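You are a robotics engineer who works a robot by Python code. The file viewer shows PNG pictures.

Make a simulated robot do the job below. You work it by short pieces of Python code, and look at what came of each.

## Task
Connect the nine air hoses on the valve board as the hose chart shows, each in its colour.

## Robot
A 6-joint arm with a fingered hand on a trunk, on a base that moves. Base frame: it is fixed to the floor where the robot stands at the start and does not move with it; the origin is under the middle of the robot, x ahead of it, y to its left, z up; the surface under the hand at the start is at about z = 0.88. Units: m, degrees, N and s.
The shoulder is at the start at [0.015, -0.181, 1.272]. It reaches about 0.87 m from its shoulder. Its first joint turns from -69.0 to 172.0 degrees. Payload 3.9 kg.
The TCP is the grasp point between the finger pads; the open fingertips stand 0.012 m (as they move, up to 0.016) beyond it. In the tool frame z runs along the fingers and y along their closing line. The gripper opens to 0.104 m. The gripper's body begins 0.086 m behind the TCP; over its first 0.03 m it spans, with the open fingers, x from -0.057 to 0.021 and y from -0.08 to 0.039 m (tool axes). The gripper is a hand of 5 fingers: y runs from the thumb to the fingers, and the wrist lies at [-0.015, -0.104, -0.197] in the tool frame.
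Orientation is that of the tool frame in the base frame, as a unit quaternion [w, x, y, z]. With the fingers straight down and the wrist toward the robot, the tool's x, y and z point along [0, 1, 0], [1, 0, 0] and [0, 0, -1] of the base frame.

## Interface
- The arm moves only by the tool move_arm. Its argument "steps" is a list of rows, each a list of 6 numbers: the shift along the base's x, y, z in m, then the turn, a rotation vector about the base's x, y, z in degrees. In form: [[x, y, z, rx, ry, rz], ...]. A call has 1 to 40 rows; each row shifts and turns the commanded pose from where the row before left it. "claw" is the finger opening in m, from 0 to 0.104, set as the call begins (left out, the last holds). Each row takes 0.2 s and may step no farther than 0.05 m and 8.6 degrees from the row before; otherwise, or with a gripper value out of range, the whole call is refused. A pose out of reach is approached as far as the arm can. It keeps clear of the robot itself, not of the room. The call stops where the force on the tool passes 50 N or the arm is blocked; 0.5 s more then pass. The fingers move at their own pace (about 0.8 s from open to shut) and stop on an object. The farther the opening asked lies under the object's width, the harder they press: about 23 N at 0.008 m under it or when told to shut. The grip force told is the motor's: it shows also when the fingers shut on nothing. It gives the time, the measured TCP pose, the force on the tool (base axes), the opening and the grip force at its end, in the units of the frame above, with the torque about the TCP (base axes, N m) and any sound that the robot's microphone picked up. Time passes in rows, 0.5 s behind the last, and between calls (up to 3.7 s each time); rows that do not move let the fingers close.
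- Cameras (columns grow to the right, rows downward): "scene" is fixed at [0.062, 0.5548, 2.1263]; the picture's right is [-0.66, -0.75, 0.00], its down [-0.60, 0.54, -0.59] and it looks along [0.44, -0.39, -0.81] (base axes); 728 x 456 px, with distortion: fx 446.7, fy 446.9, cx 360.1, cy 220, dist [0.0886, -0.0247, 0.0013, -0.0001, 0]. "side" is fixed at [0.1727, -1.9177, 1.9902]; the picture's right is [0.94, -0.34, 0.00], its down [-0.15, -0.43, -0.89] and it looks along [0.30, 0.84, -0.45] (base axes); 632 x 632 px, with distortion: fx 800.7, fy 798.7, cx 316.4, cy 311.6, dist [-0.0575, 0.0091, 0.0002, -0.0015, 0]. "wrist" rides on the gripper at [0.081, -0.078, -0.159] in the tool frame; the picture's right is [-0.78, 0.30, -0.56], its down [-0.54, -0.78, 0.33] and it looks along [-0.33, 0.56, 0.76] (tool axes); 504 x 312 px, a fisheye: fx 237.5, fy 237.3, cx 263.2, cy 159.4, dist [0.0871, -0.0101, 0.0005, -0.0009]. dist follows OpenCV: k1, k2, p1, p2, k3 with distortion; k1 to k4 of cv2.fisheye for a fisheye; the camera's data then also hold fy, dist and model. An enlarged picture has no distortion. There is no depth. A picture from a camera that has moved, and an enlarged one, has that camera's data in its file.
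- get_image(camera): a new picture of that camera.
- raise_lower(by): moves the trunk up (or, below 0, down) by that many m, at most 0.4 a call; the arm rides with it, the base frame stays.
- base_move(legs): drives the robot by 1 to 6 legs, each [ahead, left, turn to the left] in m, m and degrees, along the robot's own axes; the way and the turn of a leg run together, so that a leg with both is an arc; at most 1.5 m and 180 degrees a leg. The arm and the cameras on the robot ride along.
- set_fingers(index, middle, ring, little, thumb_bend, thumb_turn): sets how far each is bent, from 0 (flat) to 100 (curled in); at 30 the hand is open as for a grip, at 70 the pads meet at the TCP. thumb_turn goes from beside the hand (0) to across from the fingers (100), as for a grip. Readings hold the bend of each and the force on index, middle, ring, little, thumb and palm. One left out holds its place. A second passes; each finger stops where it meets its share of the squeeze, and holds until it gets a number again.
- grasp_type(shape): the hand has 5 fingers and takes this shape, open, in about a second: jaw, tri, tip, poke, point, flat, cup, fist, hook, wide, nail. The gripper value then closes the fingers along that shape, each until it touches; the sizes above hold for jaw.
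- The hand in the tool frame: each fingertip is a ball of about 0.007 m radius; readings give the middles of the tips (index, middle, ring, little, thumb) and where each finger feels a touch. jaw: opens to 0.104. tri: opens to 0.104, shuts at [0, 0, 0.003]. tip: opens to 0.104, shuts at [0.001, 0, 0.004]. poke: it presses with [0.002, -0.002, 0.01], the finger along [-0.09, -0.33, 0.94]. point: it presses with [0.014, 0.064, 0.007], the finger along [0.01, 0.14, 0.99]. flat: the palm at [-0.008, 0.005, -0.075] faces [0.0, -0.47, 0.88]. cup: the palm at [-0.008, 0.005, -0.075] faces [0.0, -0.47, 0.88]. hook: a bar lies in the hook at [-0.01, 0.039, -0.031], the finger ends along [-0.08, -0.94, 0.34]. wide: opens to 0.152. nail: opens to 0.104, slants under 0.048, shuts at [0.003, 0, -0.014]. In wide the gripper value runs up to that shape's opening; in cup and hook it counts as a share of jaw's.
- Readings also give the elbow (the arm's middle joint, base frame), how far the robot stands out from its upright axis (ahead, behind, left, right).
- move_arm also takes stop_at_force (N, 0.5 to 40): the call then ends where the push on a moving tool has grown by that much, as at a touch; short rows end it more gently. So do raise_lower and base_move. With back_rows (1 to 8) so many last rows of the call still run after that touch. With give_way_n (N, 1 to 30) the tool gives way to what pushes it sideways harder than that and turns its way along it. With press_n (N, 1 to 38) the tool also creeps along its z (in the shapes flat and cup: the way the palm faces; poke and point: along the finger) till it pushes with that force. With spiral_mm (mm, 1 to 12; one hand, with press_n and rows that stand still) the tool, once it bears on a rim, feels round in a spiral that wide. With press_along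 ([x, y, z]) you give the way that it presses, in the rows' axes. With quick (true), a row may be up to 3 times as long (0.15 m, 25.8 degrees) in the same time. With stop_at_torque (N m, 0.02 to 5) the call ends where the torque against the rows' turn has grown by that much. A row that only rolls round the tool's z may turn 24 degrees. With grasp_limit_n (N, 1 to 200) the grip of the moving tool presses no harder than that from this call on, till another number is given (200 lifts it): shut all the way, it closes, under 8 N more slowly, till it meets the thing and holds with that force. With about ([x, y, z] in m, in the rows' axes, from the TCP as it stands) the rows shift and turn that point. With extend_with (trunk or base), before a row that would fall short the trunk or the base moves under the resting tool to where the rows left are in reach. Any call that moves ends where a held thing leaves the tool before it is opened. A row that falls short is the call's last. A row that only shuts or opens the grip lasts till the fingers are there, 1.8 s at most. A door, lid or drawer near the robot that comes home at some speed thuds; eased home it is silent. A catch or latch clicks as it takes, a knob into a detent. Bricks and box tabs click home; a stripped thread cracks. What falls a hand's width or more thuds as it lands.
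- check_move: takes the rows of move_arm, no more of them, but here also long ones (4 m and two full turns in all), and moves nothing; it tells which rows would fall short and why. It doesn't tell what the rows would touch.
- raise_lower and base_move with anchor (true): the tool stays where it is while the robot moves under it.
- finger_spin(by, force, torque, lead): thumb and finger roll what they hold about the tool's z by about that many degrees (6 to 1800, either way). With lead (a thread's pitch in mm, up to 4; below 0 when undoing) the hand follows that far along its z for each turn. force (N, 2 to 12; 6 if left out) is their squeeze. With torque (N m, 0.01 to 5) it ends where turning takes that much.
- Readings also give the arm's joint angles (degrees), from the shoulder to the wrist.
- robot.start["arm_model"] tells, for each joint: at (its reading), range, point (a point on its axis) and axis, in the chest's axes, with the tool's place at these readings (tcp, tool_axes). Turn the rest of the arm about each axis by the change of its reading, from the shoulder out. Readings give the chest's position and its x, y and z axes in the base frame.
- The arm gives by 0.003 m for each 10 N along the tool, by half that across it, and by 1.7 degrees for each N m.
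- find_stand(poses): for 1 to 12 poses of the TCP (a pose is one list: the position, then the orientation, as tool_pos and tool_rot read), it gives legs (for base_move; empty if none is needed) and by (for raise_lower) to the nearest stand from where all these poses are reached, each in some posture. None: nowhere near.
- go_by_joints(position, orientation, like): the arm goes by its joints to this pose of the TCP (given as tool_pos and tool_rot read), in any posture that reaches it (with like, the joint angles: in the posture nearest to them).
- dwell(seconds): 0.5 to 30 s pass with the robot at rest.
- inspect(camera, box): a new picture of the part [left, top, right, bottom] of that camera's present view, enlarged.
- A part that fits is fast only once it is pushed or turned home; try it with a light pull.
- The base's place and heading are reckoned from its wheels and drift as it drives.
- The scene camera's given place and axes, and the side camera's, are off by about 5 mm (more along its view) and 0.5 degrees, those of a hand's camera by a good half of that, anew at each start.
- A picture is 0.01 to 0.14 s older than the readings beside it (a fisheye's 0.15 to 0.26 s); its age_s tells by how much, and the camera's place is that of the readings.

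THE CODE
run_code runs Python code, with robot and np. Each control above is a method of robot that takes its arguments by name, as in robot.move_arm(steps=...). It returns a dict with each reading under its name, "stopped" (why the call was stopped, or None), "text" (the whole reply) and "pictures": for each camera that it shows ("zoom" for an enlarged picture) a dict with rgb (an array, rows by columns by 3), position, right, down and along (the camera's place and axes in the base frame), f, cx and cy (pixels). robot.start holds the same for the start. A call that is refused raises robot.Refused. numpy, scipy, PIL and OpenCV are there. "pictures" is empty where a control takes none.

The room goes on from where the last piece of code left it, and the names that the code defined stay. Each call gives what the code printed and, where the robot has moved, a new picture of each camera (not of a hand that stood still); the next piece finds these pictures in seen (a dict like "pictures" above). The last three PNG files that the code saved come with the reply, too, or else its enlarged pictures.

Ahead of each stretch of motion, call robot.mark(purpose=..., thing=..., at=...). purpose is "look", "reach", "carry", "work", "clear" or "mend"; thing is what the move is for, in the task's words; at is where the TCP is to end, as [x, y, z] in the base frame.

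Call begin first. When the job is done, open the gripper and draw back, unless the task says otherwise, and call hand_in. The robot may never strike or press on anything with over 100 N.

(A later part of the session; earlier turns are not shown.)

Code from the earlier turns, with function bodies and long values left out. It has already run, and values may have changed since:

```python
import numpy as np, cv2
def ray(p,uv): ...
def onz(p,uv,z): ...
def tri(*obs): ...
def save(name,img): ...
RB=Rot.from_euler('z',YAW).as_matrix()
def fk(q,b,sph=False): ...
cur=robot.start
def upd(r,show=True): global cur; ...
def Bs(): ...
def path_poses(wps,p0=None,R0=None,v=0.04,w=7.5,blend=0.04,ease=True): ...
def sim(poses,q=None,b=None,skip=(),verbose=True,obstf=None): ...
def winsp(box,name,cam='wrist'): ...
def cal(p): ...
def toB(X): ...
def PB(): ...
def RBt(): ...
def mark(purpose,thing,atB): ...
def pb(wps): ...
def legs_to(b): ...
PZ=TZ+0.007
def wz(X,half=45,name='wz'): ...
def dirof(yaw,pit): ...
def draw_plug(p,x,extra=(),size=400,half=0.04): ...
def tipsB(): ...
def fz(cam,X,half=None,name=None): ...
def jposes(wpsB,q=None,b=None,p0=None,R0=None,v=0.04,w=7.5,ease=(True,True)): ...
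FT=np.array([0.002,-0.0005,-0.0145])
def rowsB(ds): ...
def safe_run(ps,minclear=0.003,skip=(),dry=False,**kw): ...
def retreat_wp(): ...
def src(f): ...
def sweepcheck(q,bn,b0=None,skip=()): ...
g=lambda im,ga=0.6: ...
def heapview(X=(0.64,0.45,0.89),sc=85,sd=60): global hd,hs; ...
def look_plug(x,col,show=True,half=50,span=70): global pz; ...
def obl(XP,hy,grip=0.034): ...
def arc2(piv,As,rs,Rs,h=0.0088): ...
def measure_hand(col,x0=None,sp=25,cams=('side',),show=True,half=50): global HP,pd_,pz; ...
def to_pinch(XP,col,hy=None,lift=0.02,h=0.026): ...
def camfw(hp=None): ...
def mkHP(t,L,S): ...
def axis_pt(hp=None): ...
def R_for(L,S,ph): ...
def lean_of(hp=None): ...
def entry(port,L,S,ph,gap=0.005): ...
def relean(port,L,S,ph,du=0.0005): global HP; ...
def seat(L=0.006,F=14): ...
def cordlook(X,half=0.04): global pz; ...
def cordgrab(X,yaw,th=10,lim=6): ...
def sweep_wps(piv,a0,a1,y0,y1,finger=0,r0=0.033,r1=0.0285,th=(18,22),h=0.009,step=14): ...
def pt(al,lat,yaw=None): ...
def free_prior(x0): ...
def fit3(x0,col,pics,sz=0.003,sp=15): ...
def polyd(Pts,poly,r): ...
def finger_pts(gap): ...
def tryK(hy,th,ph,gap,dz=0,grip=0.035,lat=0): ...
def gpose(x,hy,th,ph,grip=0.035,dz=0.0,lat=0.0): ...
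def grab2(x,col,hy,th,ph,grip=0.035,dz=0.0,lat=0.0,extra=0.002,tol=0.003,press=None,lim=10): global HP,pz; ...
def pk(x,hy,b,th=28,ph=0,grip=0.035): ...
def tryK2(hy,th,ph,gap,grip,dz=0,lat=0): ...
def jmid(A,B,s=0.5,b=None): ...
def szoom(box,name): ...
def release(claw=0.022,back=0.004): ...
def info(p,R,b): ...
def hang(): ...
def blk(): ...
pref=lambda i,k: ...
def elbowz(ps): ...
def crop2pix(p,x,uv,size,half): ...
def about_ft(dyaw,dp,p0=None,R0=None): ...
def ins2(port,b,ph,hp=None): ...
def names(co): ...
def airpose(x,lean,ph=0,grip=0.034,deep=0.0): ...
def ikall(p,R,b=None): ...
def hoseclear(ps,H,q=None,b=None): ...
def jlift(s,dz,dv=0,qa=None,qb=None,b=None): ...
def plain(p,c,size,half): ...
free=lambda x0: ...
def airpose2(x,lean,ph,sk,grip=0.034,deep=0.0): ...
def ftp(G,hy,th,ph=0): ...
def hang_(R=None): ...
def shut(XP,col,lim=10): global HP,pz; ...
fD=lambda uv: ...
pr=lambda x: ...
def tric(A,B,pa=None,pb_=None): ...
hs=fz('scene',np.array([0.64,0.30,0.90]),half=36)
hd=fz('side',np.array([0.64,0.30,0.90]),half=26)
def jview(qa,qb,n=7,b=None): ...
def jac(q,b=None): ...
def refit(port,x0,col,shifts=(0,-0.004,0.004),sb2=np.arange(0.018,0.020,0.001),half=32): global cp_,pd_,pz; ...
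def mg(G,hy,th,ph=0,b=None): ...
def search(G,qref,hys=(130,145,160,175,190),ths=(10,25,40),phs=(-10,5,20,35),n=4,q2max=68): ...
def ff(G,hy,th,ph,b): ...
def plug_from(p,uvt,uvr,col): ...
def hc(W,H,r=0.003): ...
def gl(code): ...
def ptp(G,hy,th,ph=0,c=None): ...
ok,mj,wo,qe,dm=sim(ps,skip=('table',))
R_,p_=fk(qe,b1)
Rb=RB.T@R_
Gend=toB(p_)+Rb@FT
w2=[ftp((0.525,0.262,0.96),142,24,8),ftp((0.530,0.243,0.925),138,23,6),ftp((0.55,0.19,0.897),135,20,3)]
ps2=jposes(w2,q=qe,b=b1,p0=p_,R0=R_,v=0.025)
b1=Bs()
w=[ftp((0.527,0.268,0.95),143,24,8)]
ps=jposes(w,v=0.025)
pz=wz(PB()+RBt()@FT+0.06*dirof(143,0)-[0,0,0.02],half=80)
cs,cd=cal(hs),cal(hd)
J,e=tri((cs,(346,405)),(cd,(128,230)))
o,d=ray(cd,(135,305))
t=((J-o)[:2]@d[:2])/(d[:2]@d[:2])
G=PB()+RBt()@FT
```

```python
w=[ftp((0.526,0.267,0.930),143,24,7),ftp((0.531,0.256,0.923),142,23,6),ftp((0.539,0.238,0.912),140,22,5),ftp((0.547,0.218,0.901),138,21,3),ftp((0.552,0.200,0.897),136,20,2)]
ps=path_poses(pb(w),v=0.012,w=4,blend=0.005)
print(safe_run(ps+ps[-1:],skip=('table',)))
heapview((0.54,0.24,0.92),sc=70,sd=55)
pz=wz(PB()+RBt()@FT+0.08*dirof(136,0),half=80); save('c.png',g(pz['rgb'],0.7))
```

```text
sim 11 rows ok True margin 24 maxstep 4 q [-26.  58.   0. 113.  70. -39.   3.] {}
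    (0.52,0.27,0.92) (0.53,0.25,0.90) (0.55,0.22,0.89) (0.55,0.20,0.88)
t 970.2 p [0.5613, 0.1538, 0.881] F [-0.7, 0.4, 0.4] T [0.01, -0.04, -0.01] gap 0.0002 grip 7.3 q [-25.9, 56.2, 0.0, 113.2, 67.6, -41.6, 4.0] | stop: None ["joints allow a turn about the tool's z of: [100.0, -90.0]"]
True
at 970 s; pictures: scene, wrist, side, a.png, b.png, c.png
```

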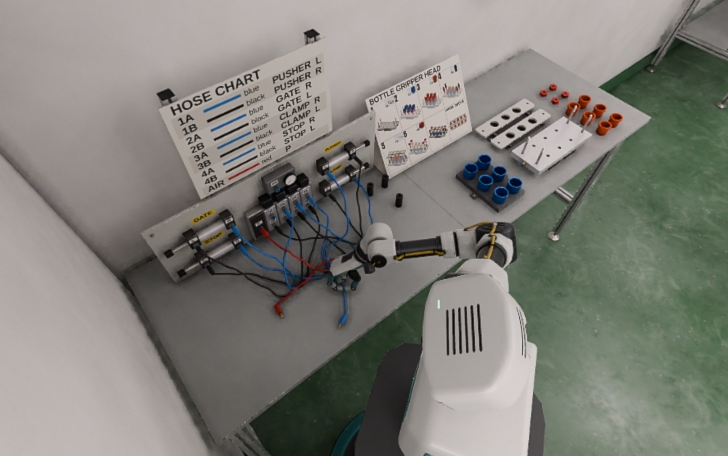

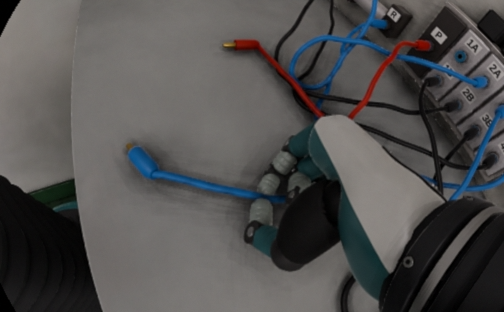

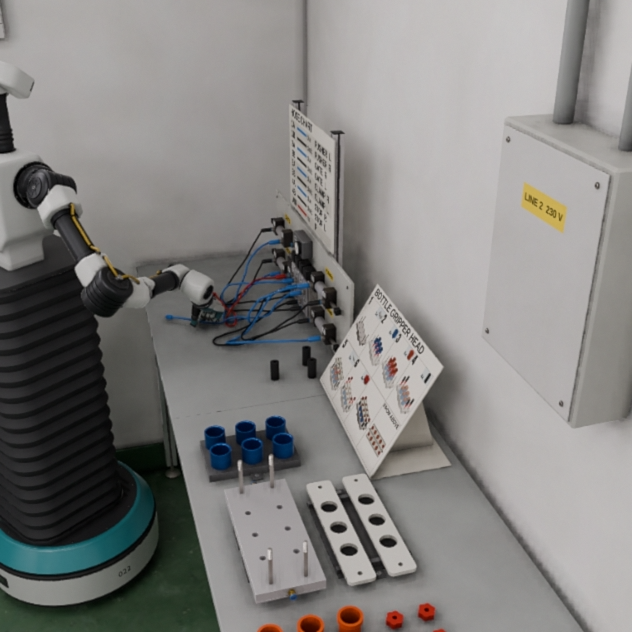

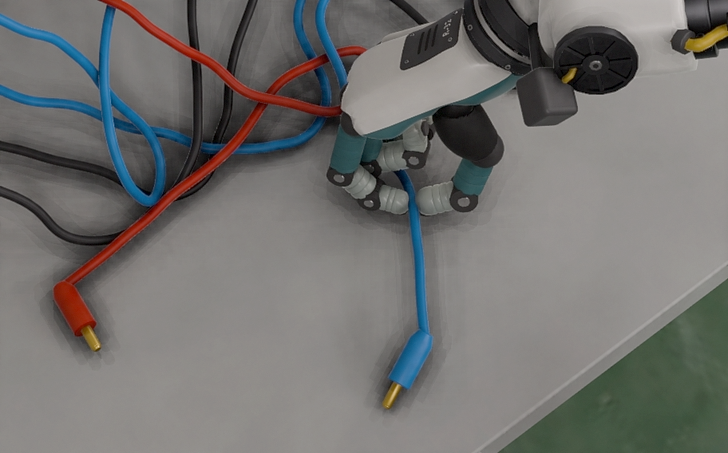

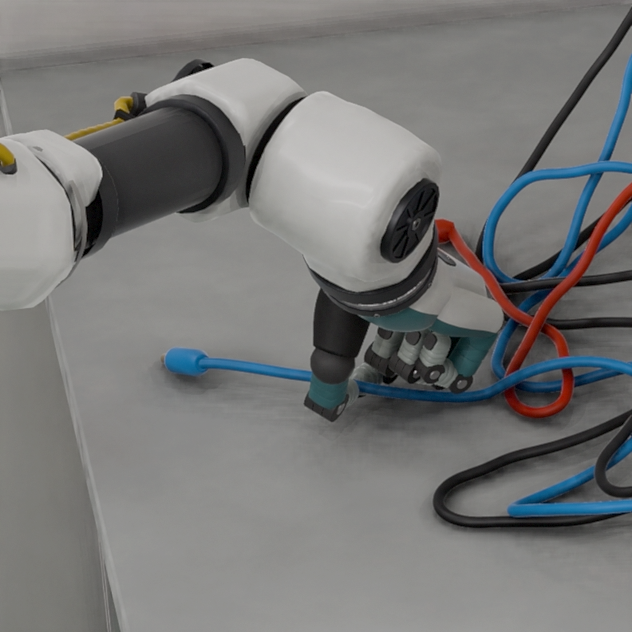

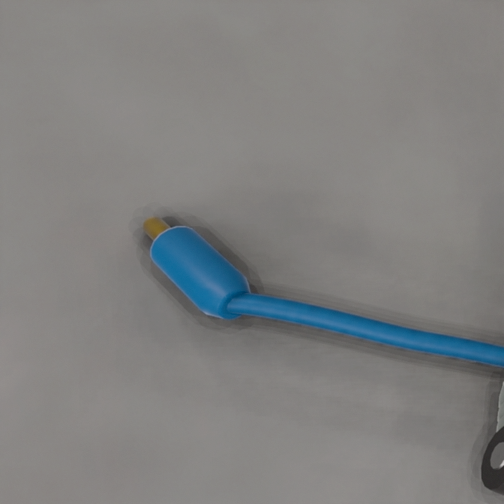

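```python
cs=cal(hs)
x=plug_from(cs,(387,405),(424,333),'blue'); print(x)
print([(hy,pk(x,hy,Bs(),th=26)) for hy in (105,110,115,120)])
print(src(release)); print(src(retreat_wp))
```

```text
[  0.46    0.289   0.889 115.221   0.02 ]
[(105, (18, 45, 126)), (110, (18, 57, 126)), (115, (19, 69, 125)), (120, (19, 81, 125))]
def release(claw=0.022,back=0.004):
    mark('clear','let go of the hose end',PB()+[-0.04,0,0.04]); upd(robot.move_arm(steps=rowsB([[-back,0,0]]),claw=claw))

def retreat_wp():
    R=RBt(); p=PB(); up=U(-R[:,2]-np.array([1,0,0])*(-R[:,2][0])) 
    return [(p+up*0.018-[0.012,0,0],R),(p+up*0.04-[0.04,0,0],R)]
at 970 s; pictures: none, as the robot has not moved
```

```python
p,R=gpose(x,117,26,0,0.035)
mark('reach','blue hose end for port 1A',p)
G=PB()+RBt()@FT
upd(robot.move_arm(steps=rowsB([[0,0,-0.002],[0,0,0.0]]),claw=0.022))
w=[(PB()+[-0.002,0.002,0.022],RBt()),(p+[0.01,-0.015,0.032],R),(p+[0,0,0.024],R)]
ps=jposes(w,v=0.025); print(safe_run(ps+ps[-1:],skip=('table',)))
XP=look_plug(x,'blue'); print(XP)
heapview((0.54,0.24,0.92),sc=70,sd=55)
```

```text
t 971.2 p [0.5604, 0.153, 0.8802] F [-0.4, -0.6, 0.0] T [-0.02, 0.01, 0.01] gap 0.0231 grip 0.1 q [-25.6, 55.5, 0.0, 112.8, 67.4, -42.1, 3.5] | stop: None ["joints allow a turn about the tool's z of: [100.0, -90.0]"]
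  sim 9 rows ok True margin 15 maxstep 10 q [-36.  38.   0. 129.  31. -41.  37.] {}
    (0.52,0.21,0.90) (0.49,0.24,0.91) (0.47,0.26,0.90)
t 973.6 p [0.4862, 0.2192, 0.8964] F [0.5, 0.2, -1.1] T [0.01, 0.03, 0.02] gap 0.0224 grip 0.0 q [-35.5, 35.0, 0.0, 128.9, 31.2, -44.0, 34.6] | stop: None ["joints allow a turn about the tool's z of: [60.0, -140.0]"]
True
plug not found
[  0.46    0.289   0.889 115.221   0.02 ]
at 974 s; pictures: scene, wrist, side, o1.png, a.png, b.png
```

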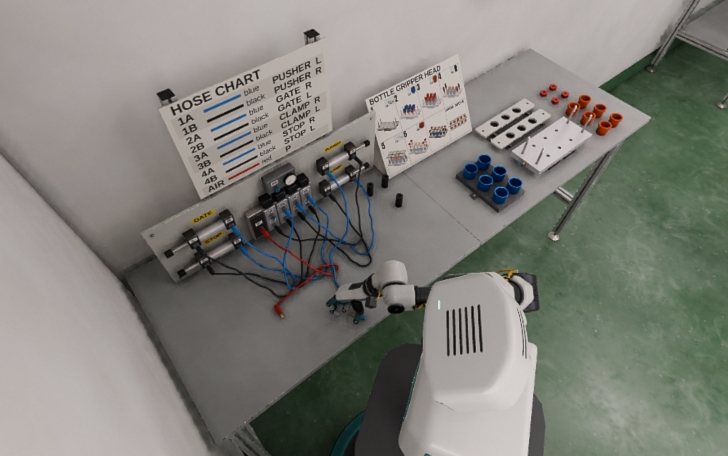

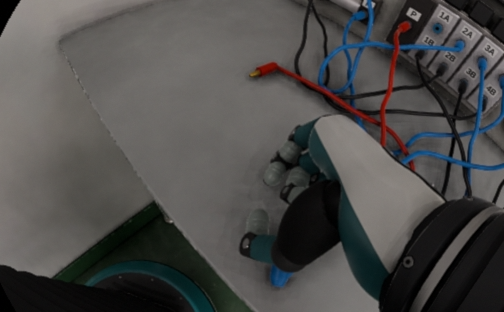

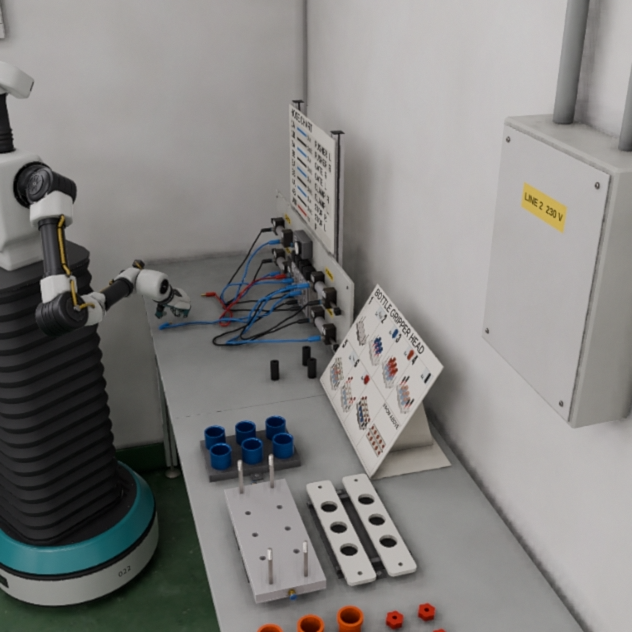

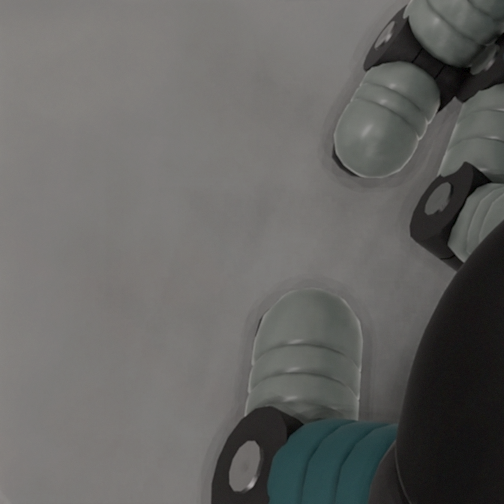

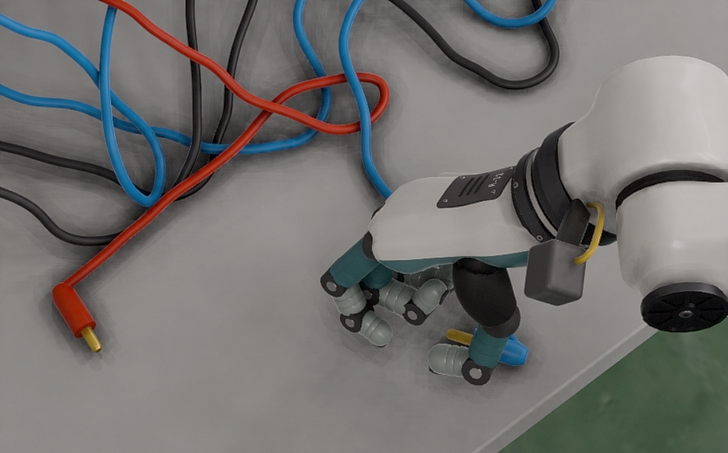

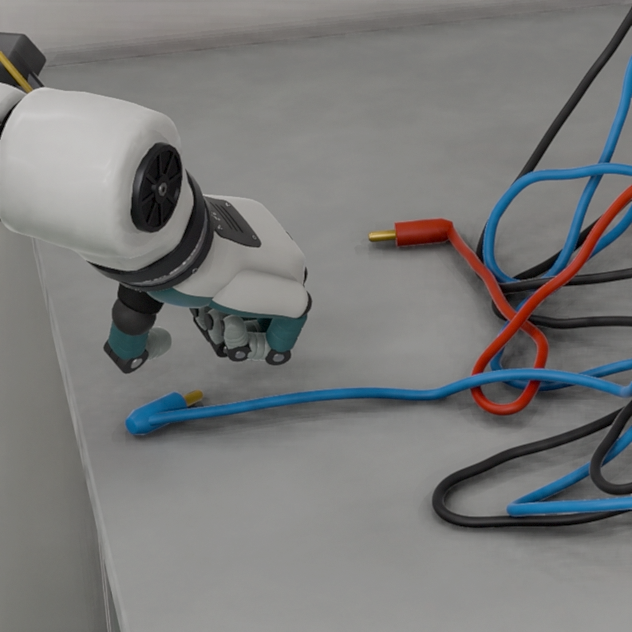

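```python
cs,cd=cal(hs),cal(hd)
for uv in [(138,428),(180,414),(220,410),(260,403),(300,398),(350,393),(400,393),(440,393)]:
    print(uv,onz(cd,uv,0.886).round(4))
print('tip',tri((cs,(448,334)),(cd,(201,394))),'joint',tri((cs,(526,357)),(cd,(132,425))))
A=[(388,195),(368,160),(365,120),(352,70),(346,35),(358,2)]
B=[(400,393),(440,393),(470,381),(520,374),(570,378),(600,383),(630,393)]
print(tric(A,B).round(3))
heapview((0.68,0.14,0.95),sc=70,sd=55)
pz=winsp([200,150,380,312],'w'); save('c.png',g(pz['rgb'],0.7))
```

```text
(138, 428) [0.439 0.21  0.886]
(180, 414) [0.462 0.219 0.886]
(220, 410) [0.482 0.218 0.886]
(260, 403) [0.503 0.22  0.886]
(300, 398) [0.524 0.219 0.886]
(350, 393) [0.549 0.218 0.886]
(400, 393) [0.574 0.21  0.886]
(440, 393) [0.594 0.204 0.886]
tip (array([0.474, 0.234, 0.888]), np.float64(0.0008208859536227184)) joint (array([0.435, 0.208, 0.889]), np.float64(0.000875711766988968))
[[0.57  0.208 0.885 0.004]
 [0.591 0.204 0.887 0.   ]
 [0.609 0.193 0.897 0.   ]
 [0.639 0.18  0.903 0.   ]
 [0.661 0.168 0.902 0.   ]
 [0.673 0.15  0.906 0.   ]]
at 974 s; pictures: a.png, b.png, c.png
```

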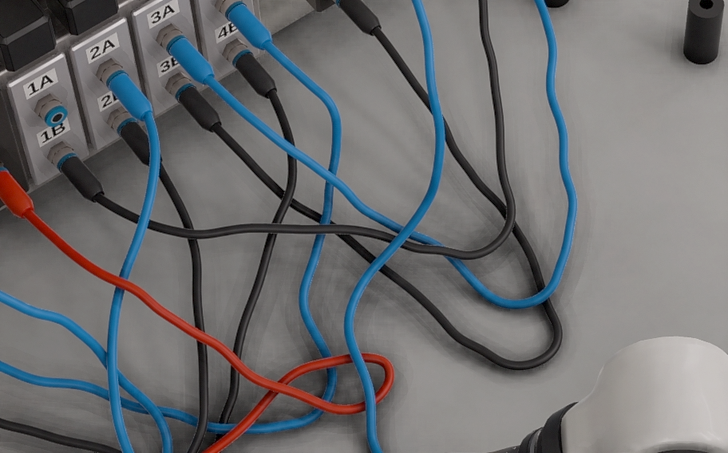

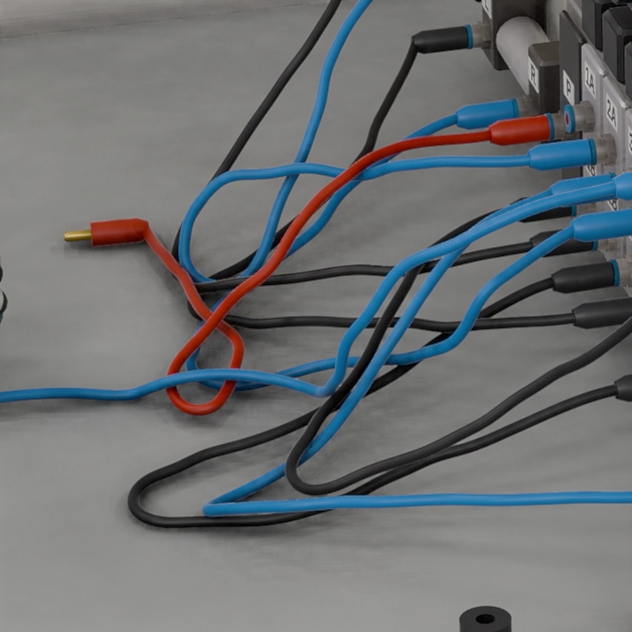

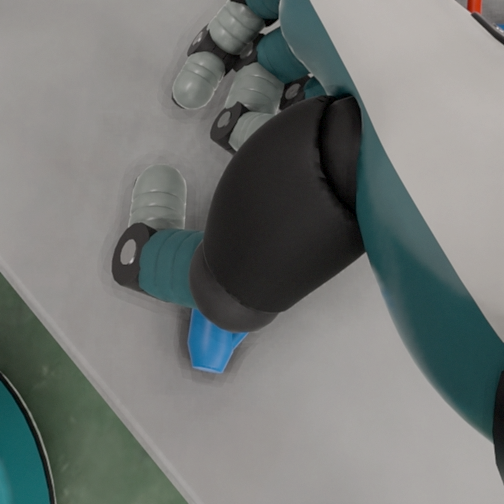

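```python
for G_,hy in [((0.495,0.208,0.915),176),((0.495,0.208,0.887),176),((0.50,0.22,0.945),176),((0.527,0.273,0.94),168),((0.567,0.243,0.895),168)]:
    print(G_,hy,[mg(G_,hy,th,ph) for th,ph in ((12,0),(20,0),(26,0))])
w=[ftp((0.485,0.24,0.93),140,20,0),ftp((0.496,0.208,0.917),176,12,0)]
ps=jposes(w); mark('mend','blue hose end that folded back on release',ftp((0.496,0.208,0.887),176,12,0)[0])
print(safe_run(ps+ps[-1:],skip=('table',),claw=0.018))
pz=wz(np.array([0.48,0.21,0.886]),half=70); save('a.png',g(pz['rgb'],0.7))
pd_=fz('side',np.array([0.50,0.21,0.9])); save('b.png',g(pd_['rgb'],0.7))
```

```text
(0.495, 0.208, 0.915) 176 [' 26/ 200', ' 32/ 208', ' 37/ 195']
(0.495, 0.208, 0.887) 176 [' 30/ 194', ' 36/ 182', ' 38/ 172']
(0.5, 0.22, 0.945) 176 [' 22/ 204', ' 28/ 222', ' 33/ 207']
(0.527, 0.273, 0.94) 168 [' 25/ 156', ' 31/ 157', ' 35/ 154']
(0.567, 0.243, 0.895) 168 [' 40/ 149', ' 37/ 145', ' 33/ 142']
  sim 11 rows ok True margin 15 maxstep 10 q [-24.  63.   0. 118.  87. -54. -38.] {}
    (0.48,0.25,0.91) (0.48,0.24,0.91) (0.49,0.22,0.90) (0.49,0.21,0.90)
t 976.0 p [0.507, 0.1677, 0.9014] F [0.4, -0.3, 0.0] T [0.01, -0.01, -0.01] gap 0.0179 grip 0.1 q [-22.8, 59.4, 0.0, 118.3, 83.8, -57.4, -36.3] | stop: None ["joints allow a turn about the tool's z of: [110.0, -60.0]"]
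True
at 976 s; pictures: scene, wrist, side, a.png, b.png
```

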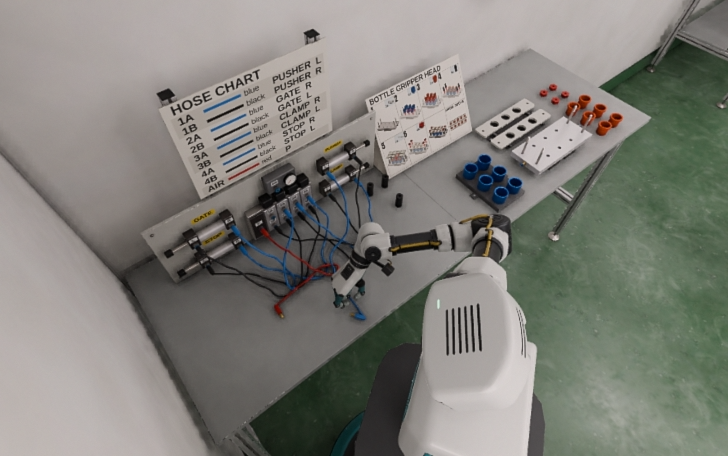

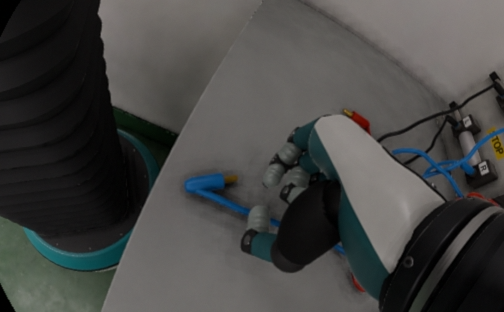

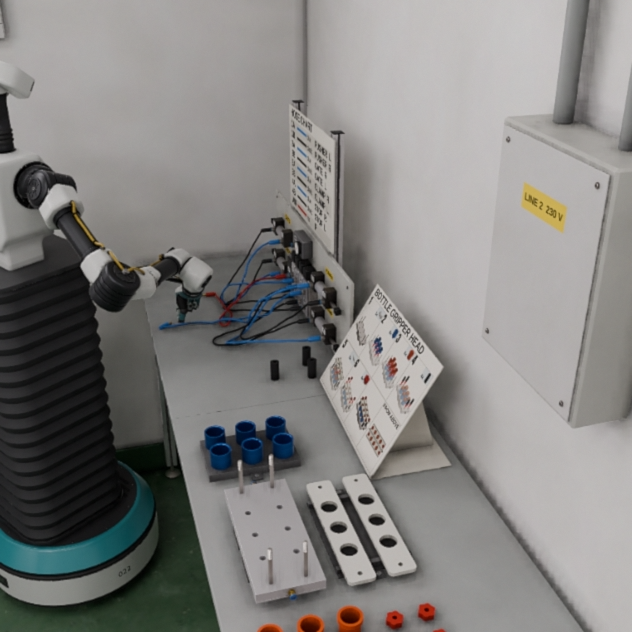

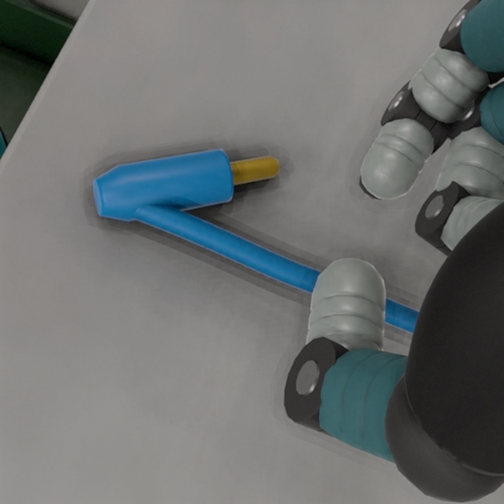

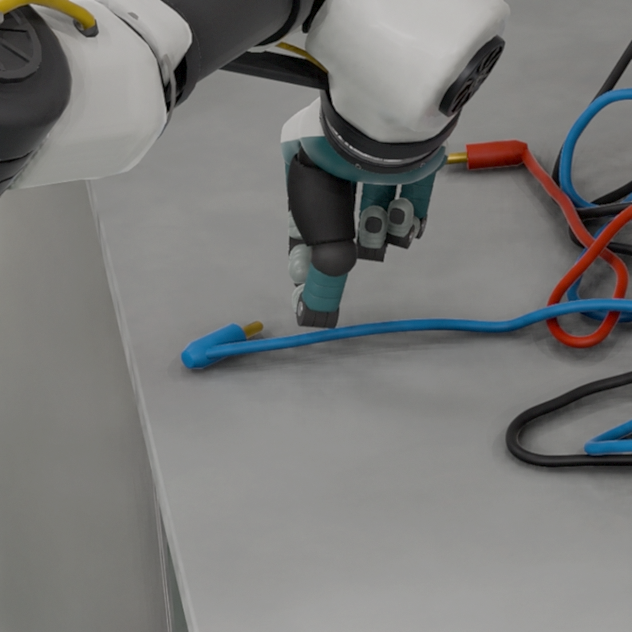

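```python
cw=cal(pz); cd=cal(pd_)
A=[(150,213),(200,234),(250,256),(310,281),(400,317)]
B=[(205,353),(250,346),(300,340),(350,330),(400,325),(450,324),(500,326)]
print(tric(A,B,cw,cd).round(4))
print('tip',tri((cw,(277,166)),(cd,(261,326))),'joint',tri((cw,(97,198)),(cd,(190,357))))
print([onz(cw,a,0.889).round(4) for a in A+[(277,166),(97,198)]])
print(PB()+RBt()@FT,tipsB()[[0,4]].mean(0))
```

```text
[[0.451 0.2   0.895 0.   ]
 [0.464 0.2   0.896 0.   ]
 [0.477 0.199 0.896 0.   ]
 [0.493 0.199 0.896 0.   ]
 [0.518 0.198 0.898 0.   ]]
tip (array([0.475, 0.226, 0.892]), np.float64(0.0013559522837482663)) joint (array([0.437, 0.199, 0.894]), np.float64(0.0009308829374405633))
[array([0.451, 0.202, 0.889]), array([0.464, 0.202, 0.889]), array([0.478, 0.202, 0.889]), array([0.495, 0.201, 0.889]), array([0.522, 0.202, 0.889]), array([0.477, 0.228, 0.889]), array([0.438, 0.201, 0.889])]
[0.497 0.21  0.918] [0.496 0.21  0.917]
at 976 s; pictures: none, as the robot has not moved
```

```python
X=np.array([0.499,0.2012,0.885])
cordgrab(X,178,th=12,lim=14)
print(cur['finger_gap'])
```

```text
t 978.2 p [0.5081, 0.1585, 0.8734] F [0.4, 0.9, 1.3] T [0.01, 0.02, -0.02] gap 0.0184 grip 0.1 q [-20.0, 52.7, 0.0, 113.0, 81.9, -63.3, -42.2] | stop: stopped in row 5: the force on the tool changed by as much as was asked; the commanded pose now lies on the row's line, as far along as the tool got ['touch: [-, -, -, -, [-0.0018, -0.0142, -0.0067]]', "joints allow a turn about the tool's z of: [120.0, -50.0]", "stopped in row 5: the force on the tool changed by as much as was asked; the commanded pose now lies on the row's line, as far along as the tool got"]
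[[0.499 0.217 0.889]
 [0.498 0.184 0.89 ]]
t 980.7 p [0.5077, 0.1591, 0.873] F [0.9, -0.1, 2.9] T [0.01, -0.01, -0.01] gap 0.0001 grip 14.2 q [-19.8, 52.4, 0.0, 112.8, 81.7, -63.4, -42.3] | stop: None ['mean force: [0.81, -0.44, 3.24]', 'touch: [[-0.0004, 0.0061, -0.008], -, -, -, [-0.0014, -0.0067, -0.0075]]', "joints allow a turn about the tool's z of: [120.0, -50.0]"]
[[0.496 0.206 0.889]
 [0.498 0.19  0.891]]
0.0001
at 981 s; pictures: scene, wrist, side, a.png
```

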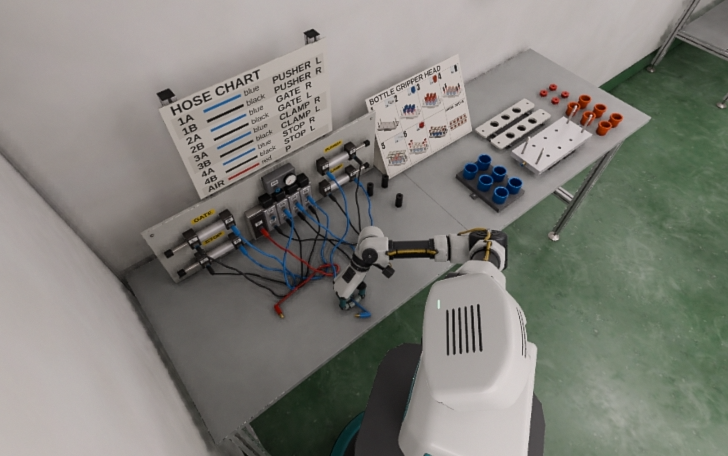

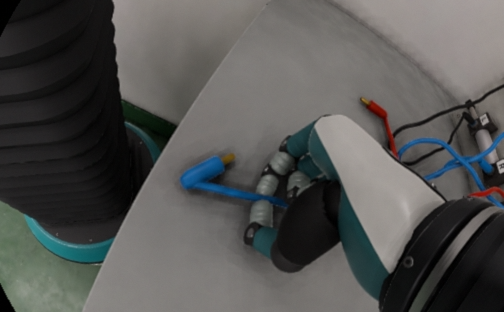

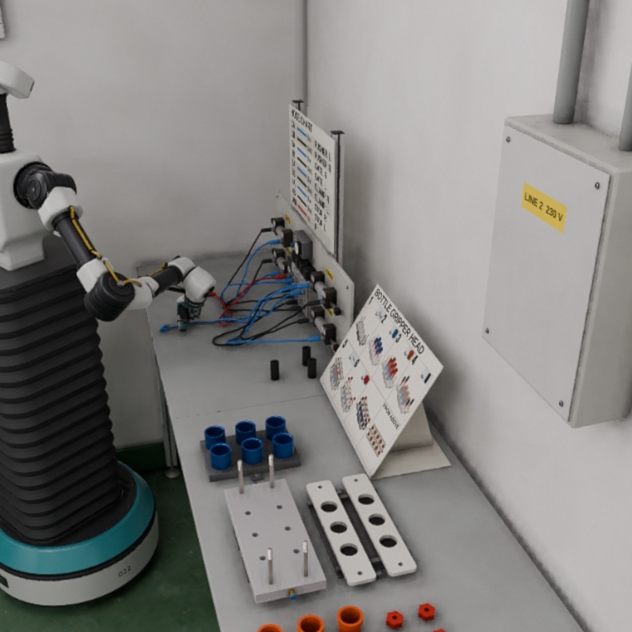

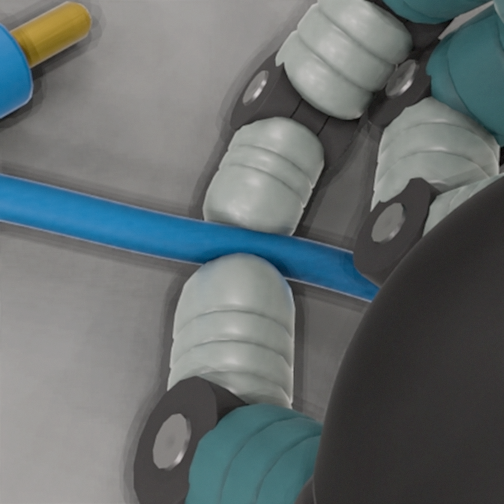

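```python
mark('mend','blue hose end (to lay its plug out straight)',ftp((0.565,0.243,0.895),168,14,0)[0])
a=path_poses(pb([(PB()+[0,0,0.012],RBt())]),v=0.007,ease=False)
b=path_poses(pb([ftp((0.497,0.207,0.945),177,16,0),ftp((0.512,0.245,0.96),172,18,0),ftp((0.526,0.272,0.95),167,18,0)]),p0=a[-1][0],R0=a[-1][1],v=0.02,blend=0.02)
ps=a+b
print(safe_run(ps+ps[-1:],skip=('table',)))
heapview((0.54,0.24,0.92),sc=70,sd=55)
```

```text
sim 11 rows ok True margin 26 maxstep 6 q [ -7.  47.   0. 116.  77. -72. -22.] {}
    (0.50,0.20,0.89) (0.50,0.21,0.93) (0.51,0.25,0.94) (0.52,0.27,0.94)
t 983.2 p [0.5385, 0.229, 0.9317] F [0.3, 0.3, 0.1] T [-0.02, 0.0, -0.02] gap 0.0001 grip 6.5 q [-6.5, 43.6, 0.0, 116.0, 74.6, -75.5, -20.7] | stop: None ["joints allow a turn about the tool's z of: [90.0, -50.0]"]
True
at 983 s; pictures: scene, wrist, side, a.png, b.png
```

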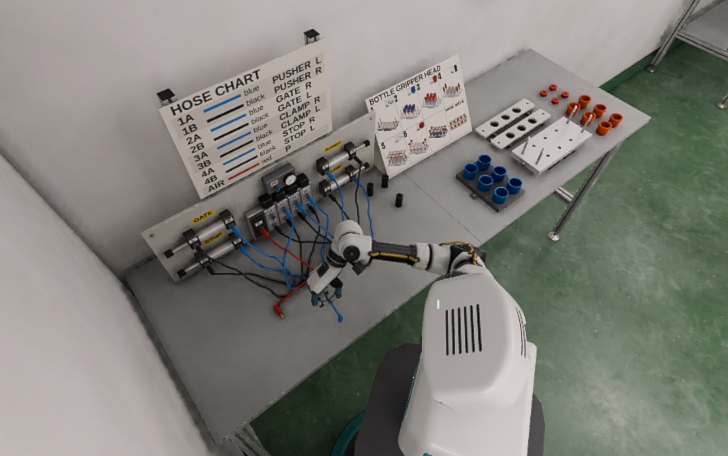

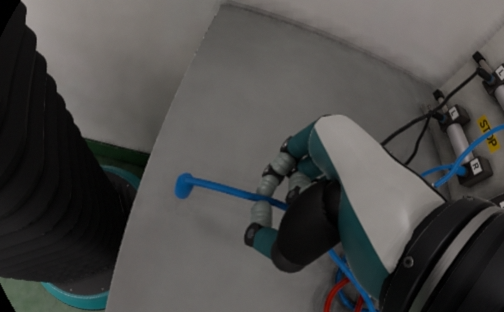

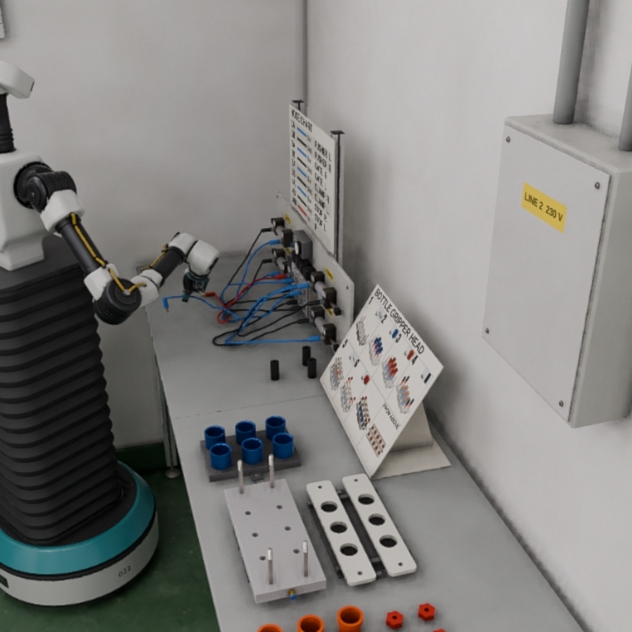

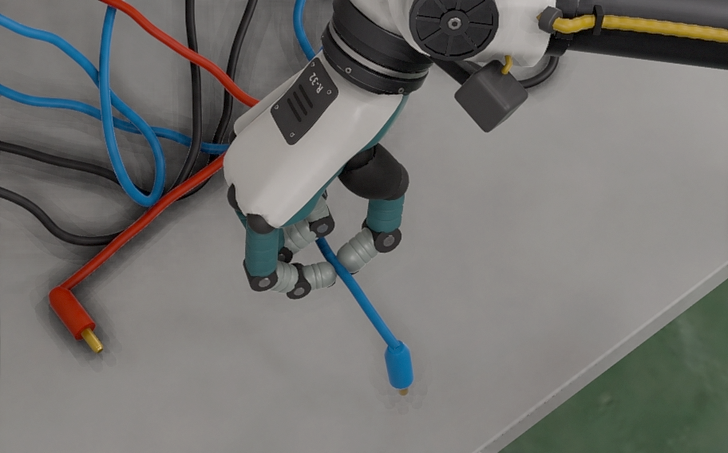

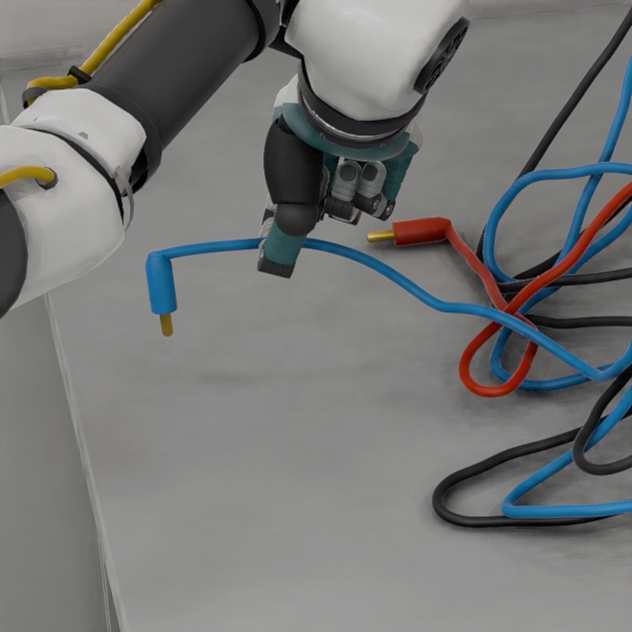

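```python
cs,cd=cal(hs),cal(hd)
print('J',tri((cs,(397,346)),(cd,(157,256))),'tip',tri((cs,(404,393)),(cd,(167,334))))
G=PB()+RBt()@FT; print(G.round(4),hang_())
```

```text
J (array([0.462, 0.276, 0.95 ]), np.float64(8.321031080497705e-05)) tip (array([0.46 , 0.278, 0.902]), np.float64(0.00415807845013779))
[0.525 0.273 0.948] [167.1  18.2   0.3]
at 983 s; pictures: none, as the robot has not moved
```

```python
w=[ftp((0.527,0.271,0.929),167,18,0),ftp((0.536,0.265,0.923),167,17,0),ftp((0.549,0.257,0.914),168,16,0),ftp((0.559,0.251,0.902),169,15,0),ftp((0.562,0.249,0.891),170,14,0)]
ps=path_poses(pb(w),v=0.010,w=4,blend=0.004)
print(safe_run(ps+ps[-1:]*3,skip=('table',)))
heapview((0.54,0.24,0.92),sc=70,sd=55)
pz=wz(PB()+RBt()@FT+0.06*dirof(170,0),half=80); save('c.png',g(pz['rgb'],0.7))
```

```text
sim 12 rows ok True margin 29 maxstep 3 q [ -3.  41.   0. 102.  74. -74. -38.] {}
    (0.53,0.27,0.91) (0.55,0.26,0.90) (0.56,0.25,0.88) (0.56,0.25,0.88)
t 988.2 p [0.5743, 0.1996, 0.8765] F [-0.7, -0.4, -0.1] T [0.06, -0.02, 0.0] gap 0.0001 grip 6.5 q [-2.9, 39.4, 0.0, 101.9, 72.9, -75.3, -37.4] | stop: None ['mean force: [-0.47, 0.06, 0.06]', "joints allow a turn about the tool's z of: [150.0, -50.0]"]
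True
at 988 s; pictures: scene, wrist, side, a.png, b.png, c.png
```

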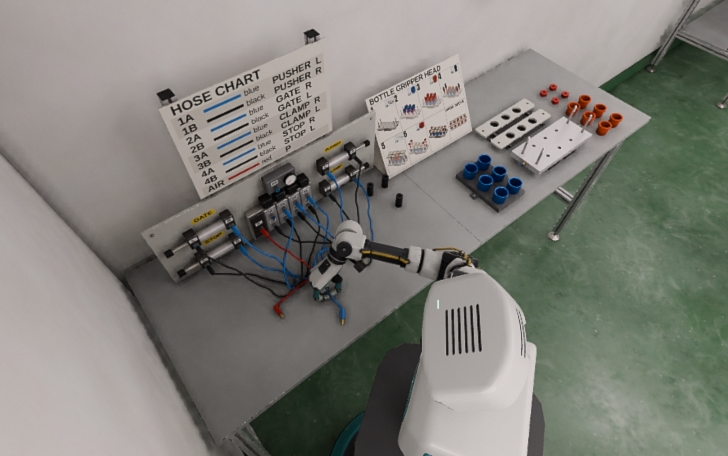

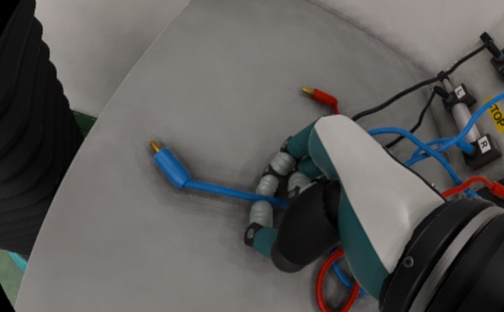

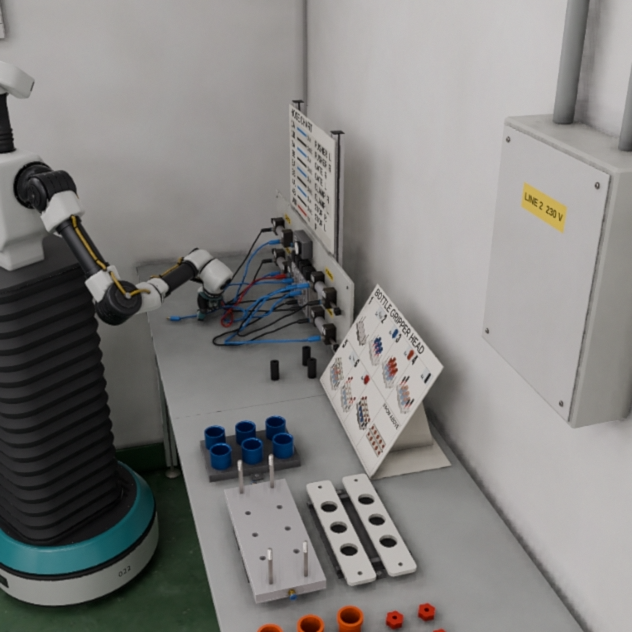

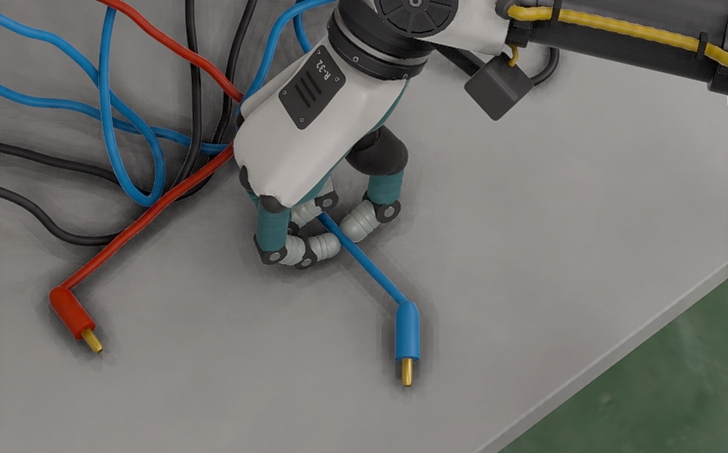

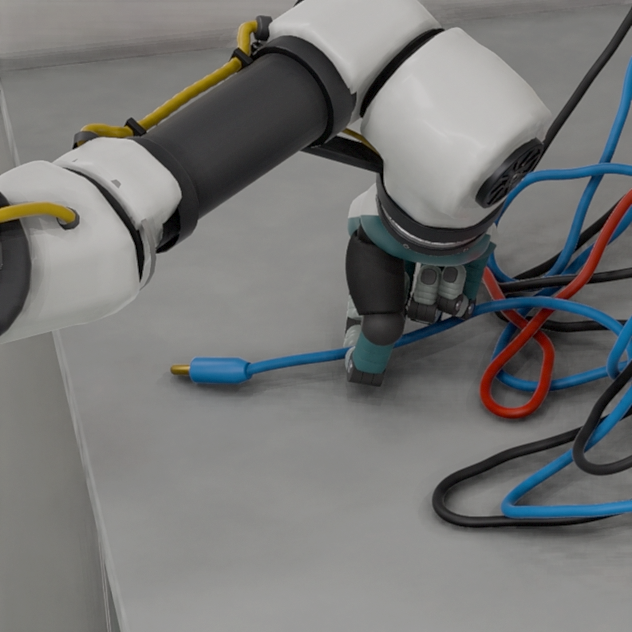

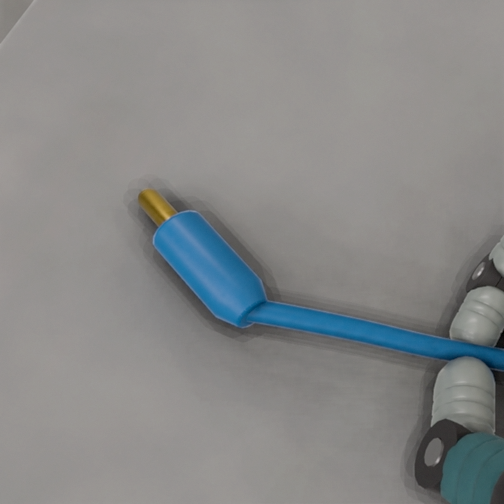

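```python
upd(robot.move_arm(steps=rowsB([[0,0,0]]*2),claw=0.022))
heapview((0.54,0.24,0.92),sc=70,sd=55)
pz=wz(PB()+RBt()@FT+0.06*dirof(170,0),half=80); save('c.png',g(pz['rgb'],0.7))
```

```text
t 989.4 p [0.5747, 0.2, 0.8762] F [0.1, 0.7, -0.1] T [-0.04, -0.01, -0.01] gap 0.0231 grip 0.0 q [-2.7, 39.3, 0.0, 101.8, 72.8, -75.4, -37.5] | stop: None ['mean force: [-0.3, 0.06, 0.11]', "joints allow a turn about the tool's z of: [150.0, -50.0]"]
at 989 s; pictures: scene, wrist, side, a.png, b.png, c.png
```

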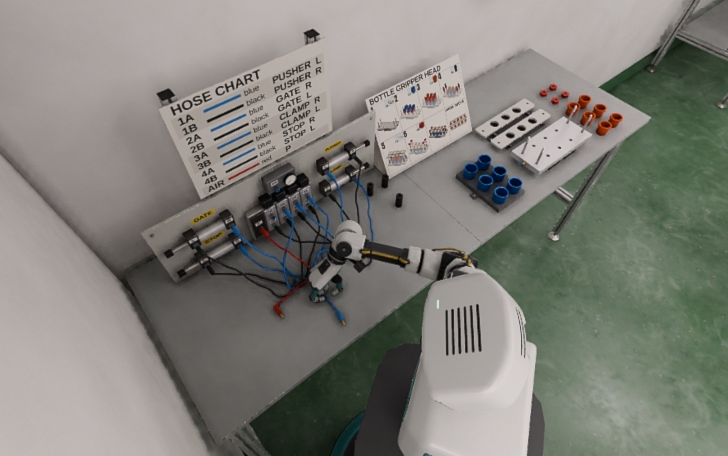

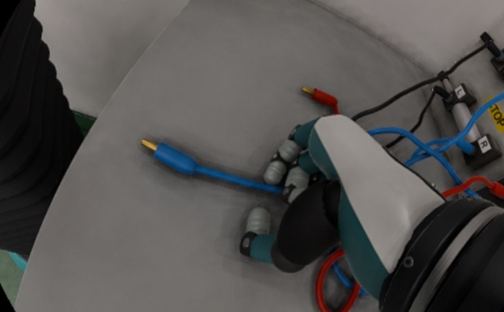

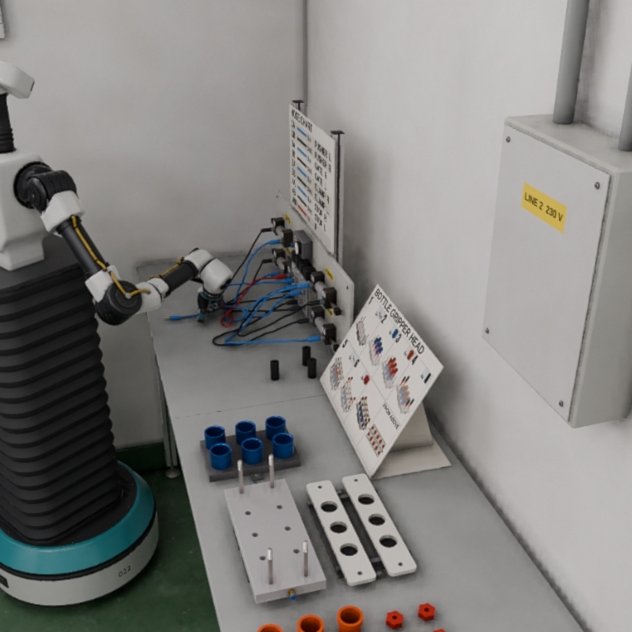

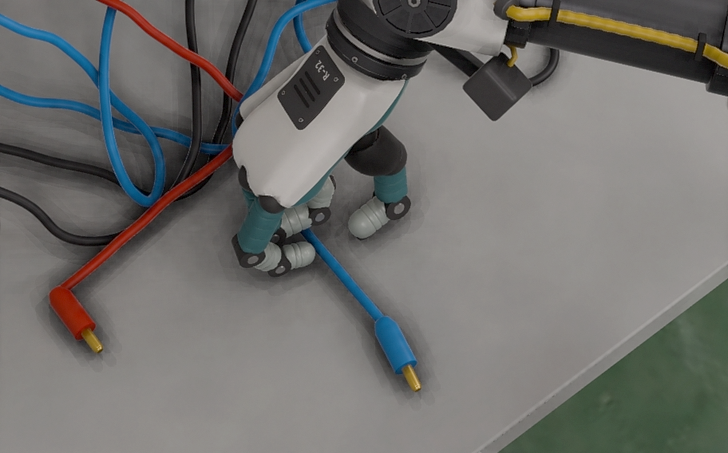

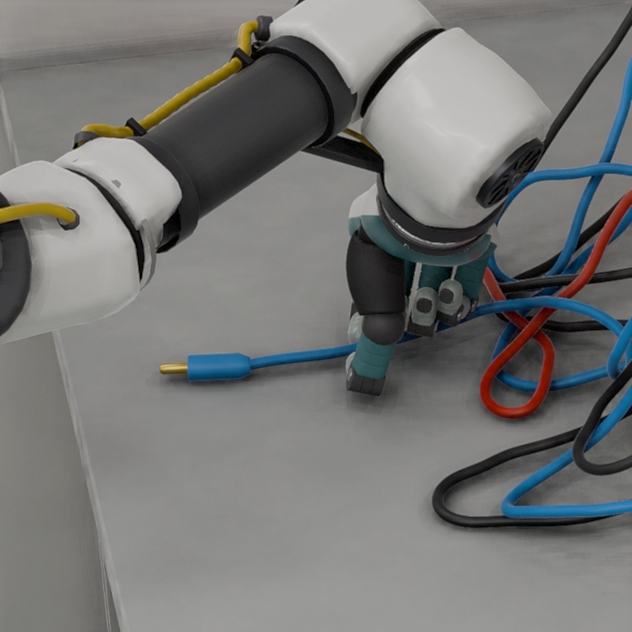

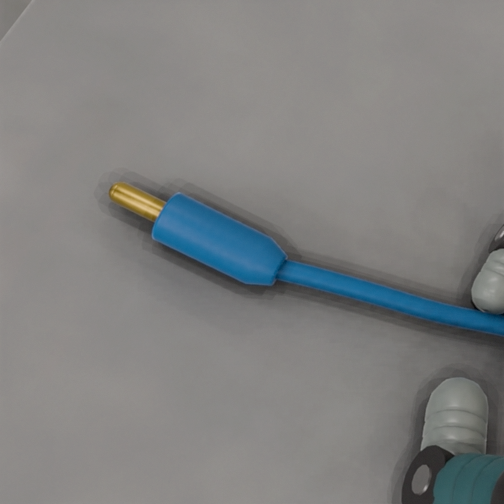

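```python
cw=cal(pz); x=plug_from(cw,(110,190),(283,268),'blue'); print(x, onz(cw,(283,268),PZ))
save('o1.png',draw_plug(cw,x,size=500,half=0.04))
print(tipsB().round(4)); print([onz(cw,a,z).round(4) for a,z in [((350,285),0.891),((420,308),0.893),((480,320),0.895)]])
print([(hy,pk(x,hy,Bs(),th=26)) for hy in (155,160,165,170)])
```

```text
[  0.459   0.263   0.889 168.804   0.164] [0.505 0.255 0.889]
[[0.564 0.267 0.892]
 [0.58  0.24  0.922]
 [0.596 0.234 0.923]
 [0.61  0.232 0.929]
 [0.56  0.229 0.893]]
[array([0.524, 0.254, 0.891]), array([0.543, 0.253, 0.893]), array([0.56 , 0.253, 0.895])]
[(155, (31, 161, 113)), (160, (33, 156, 111)), (165, (36, 150, 108)), (170, (38, 144, 106))]
at 989 s; pictures: o1.png
```

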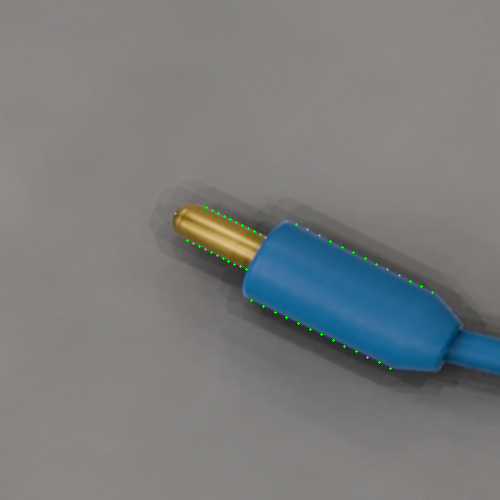

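```python
p,R=gpose(x,169,25,0,0.036)
mark('reach','blue hose end for port 1A',p)
w=[ftp((0.525,0.2515,0.894),170,20,0),(p+[0,0,0.005],R)]
ps=path_poses(pb(w),v=0.012,w=4,blend=0.008)
print(safe_run(ps+ps[-1:],skip=('table',)))
XP=look_plug(x,'blue'); print(XP)
pd_=fz('side',np.array([0.53,0.25,0.9])); save('b.png',g(pd_['rgb'],0.7))
```

```text
sim 8 rows ok True margin 36 maxstep 1 q [-10.  42.   0. 108.  81. -74. -31.] {}
    (0.54,0.25,0.88) (0.51,0.25,0.88) (0.49,0.26,0.88)
t 991.2 p [0.5029, 0.2162, 0.8778] F [-0.1, -0.1, -1.0] T [-0.02, -0.01, 0.02] gap 0.0231 grip 0.0 q [-10.0, 40.3, 0.0, 108.6, 79.2, -75.3, -29.8] | stop: None ["joints allow a turn about the tool's z of: [100.0, -50.0]"]
True
plug [  0.461   0.256   0.889 224.739   0.   ] [1] moved [ 2.4 -7.1 -0. ] 55.9 False
[  0.461   0.256   0.889 224.739   0.   ]
at 991 s; pictures: scene, wrist, side, o1.png, b.png
```

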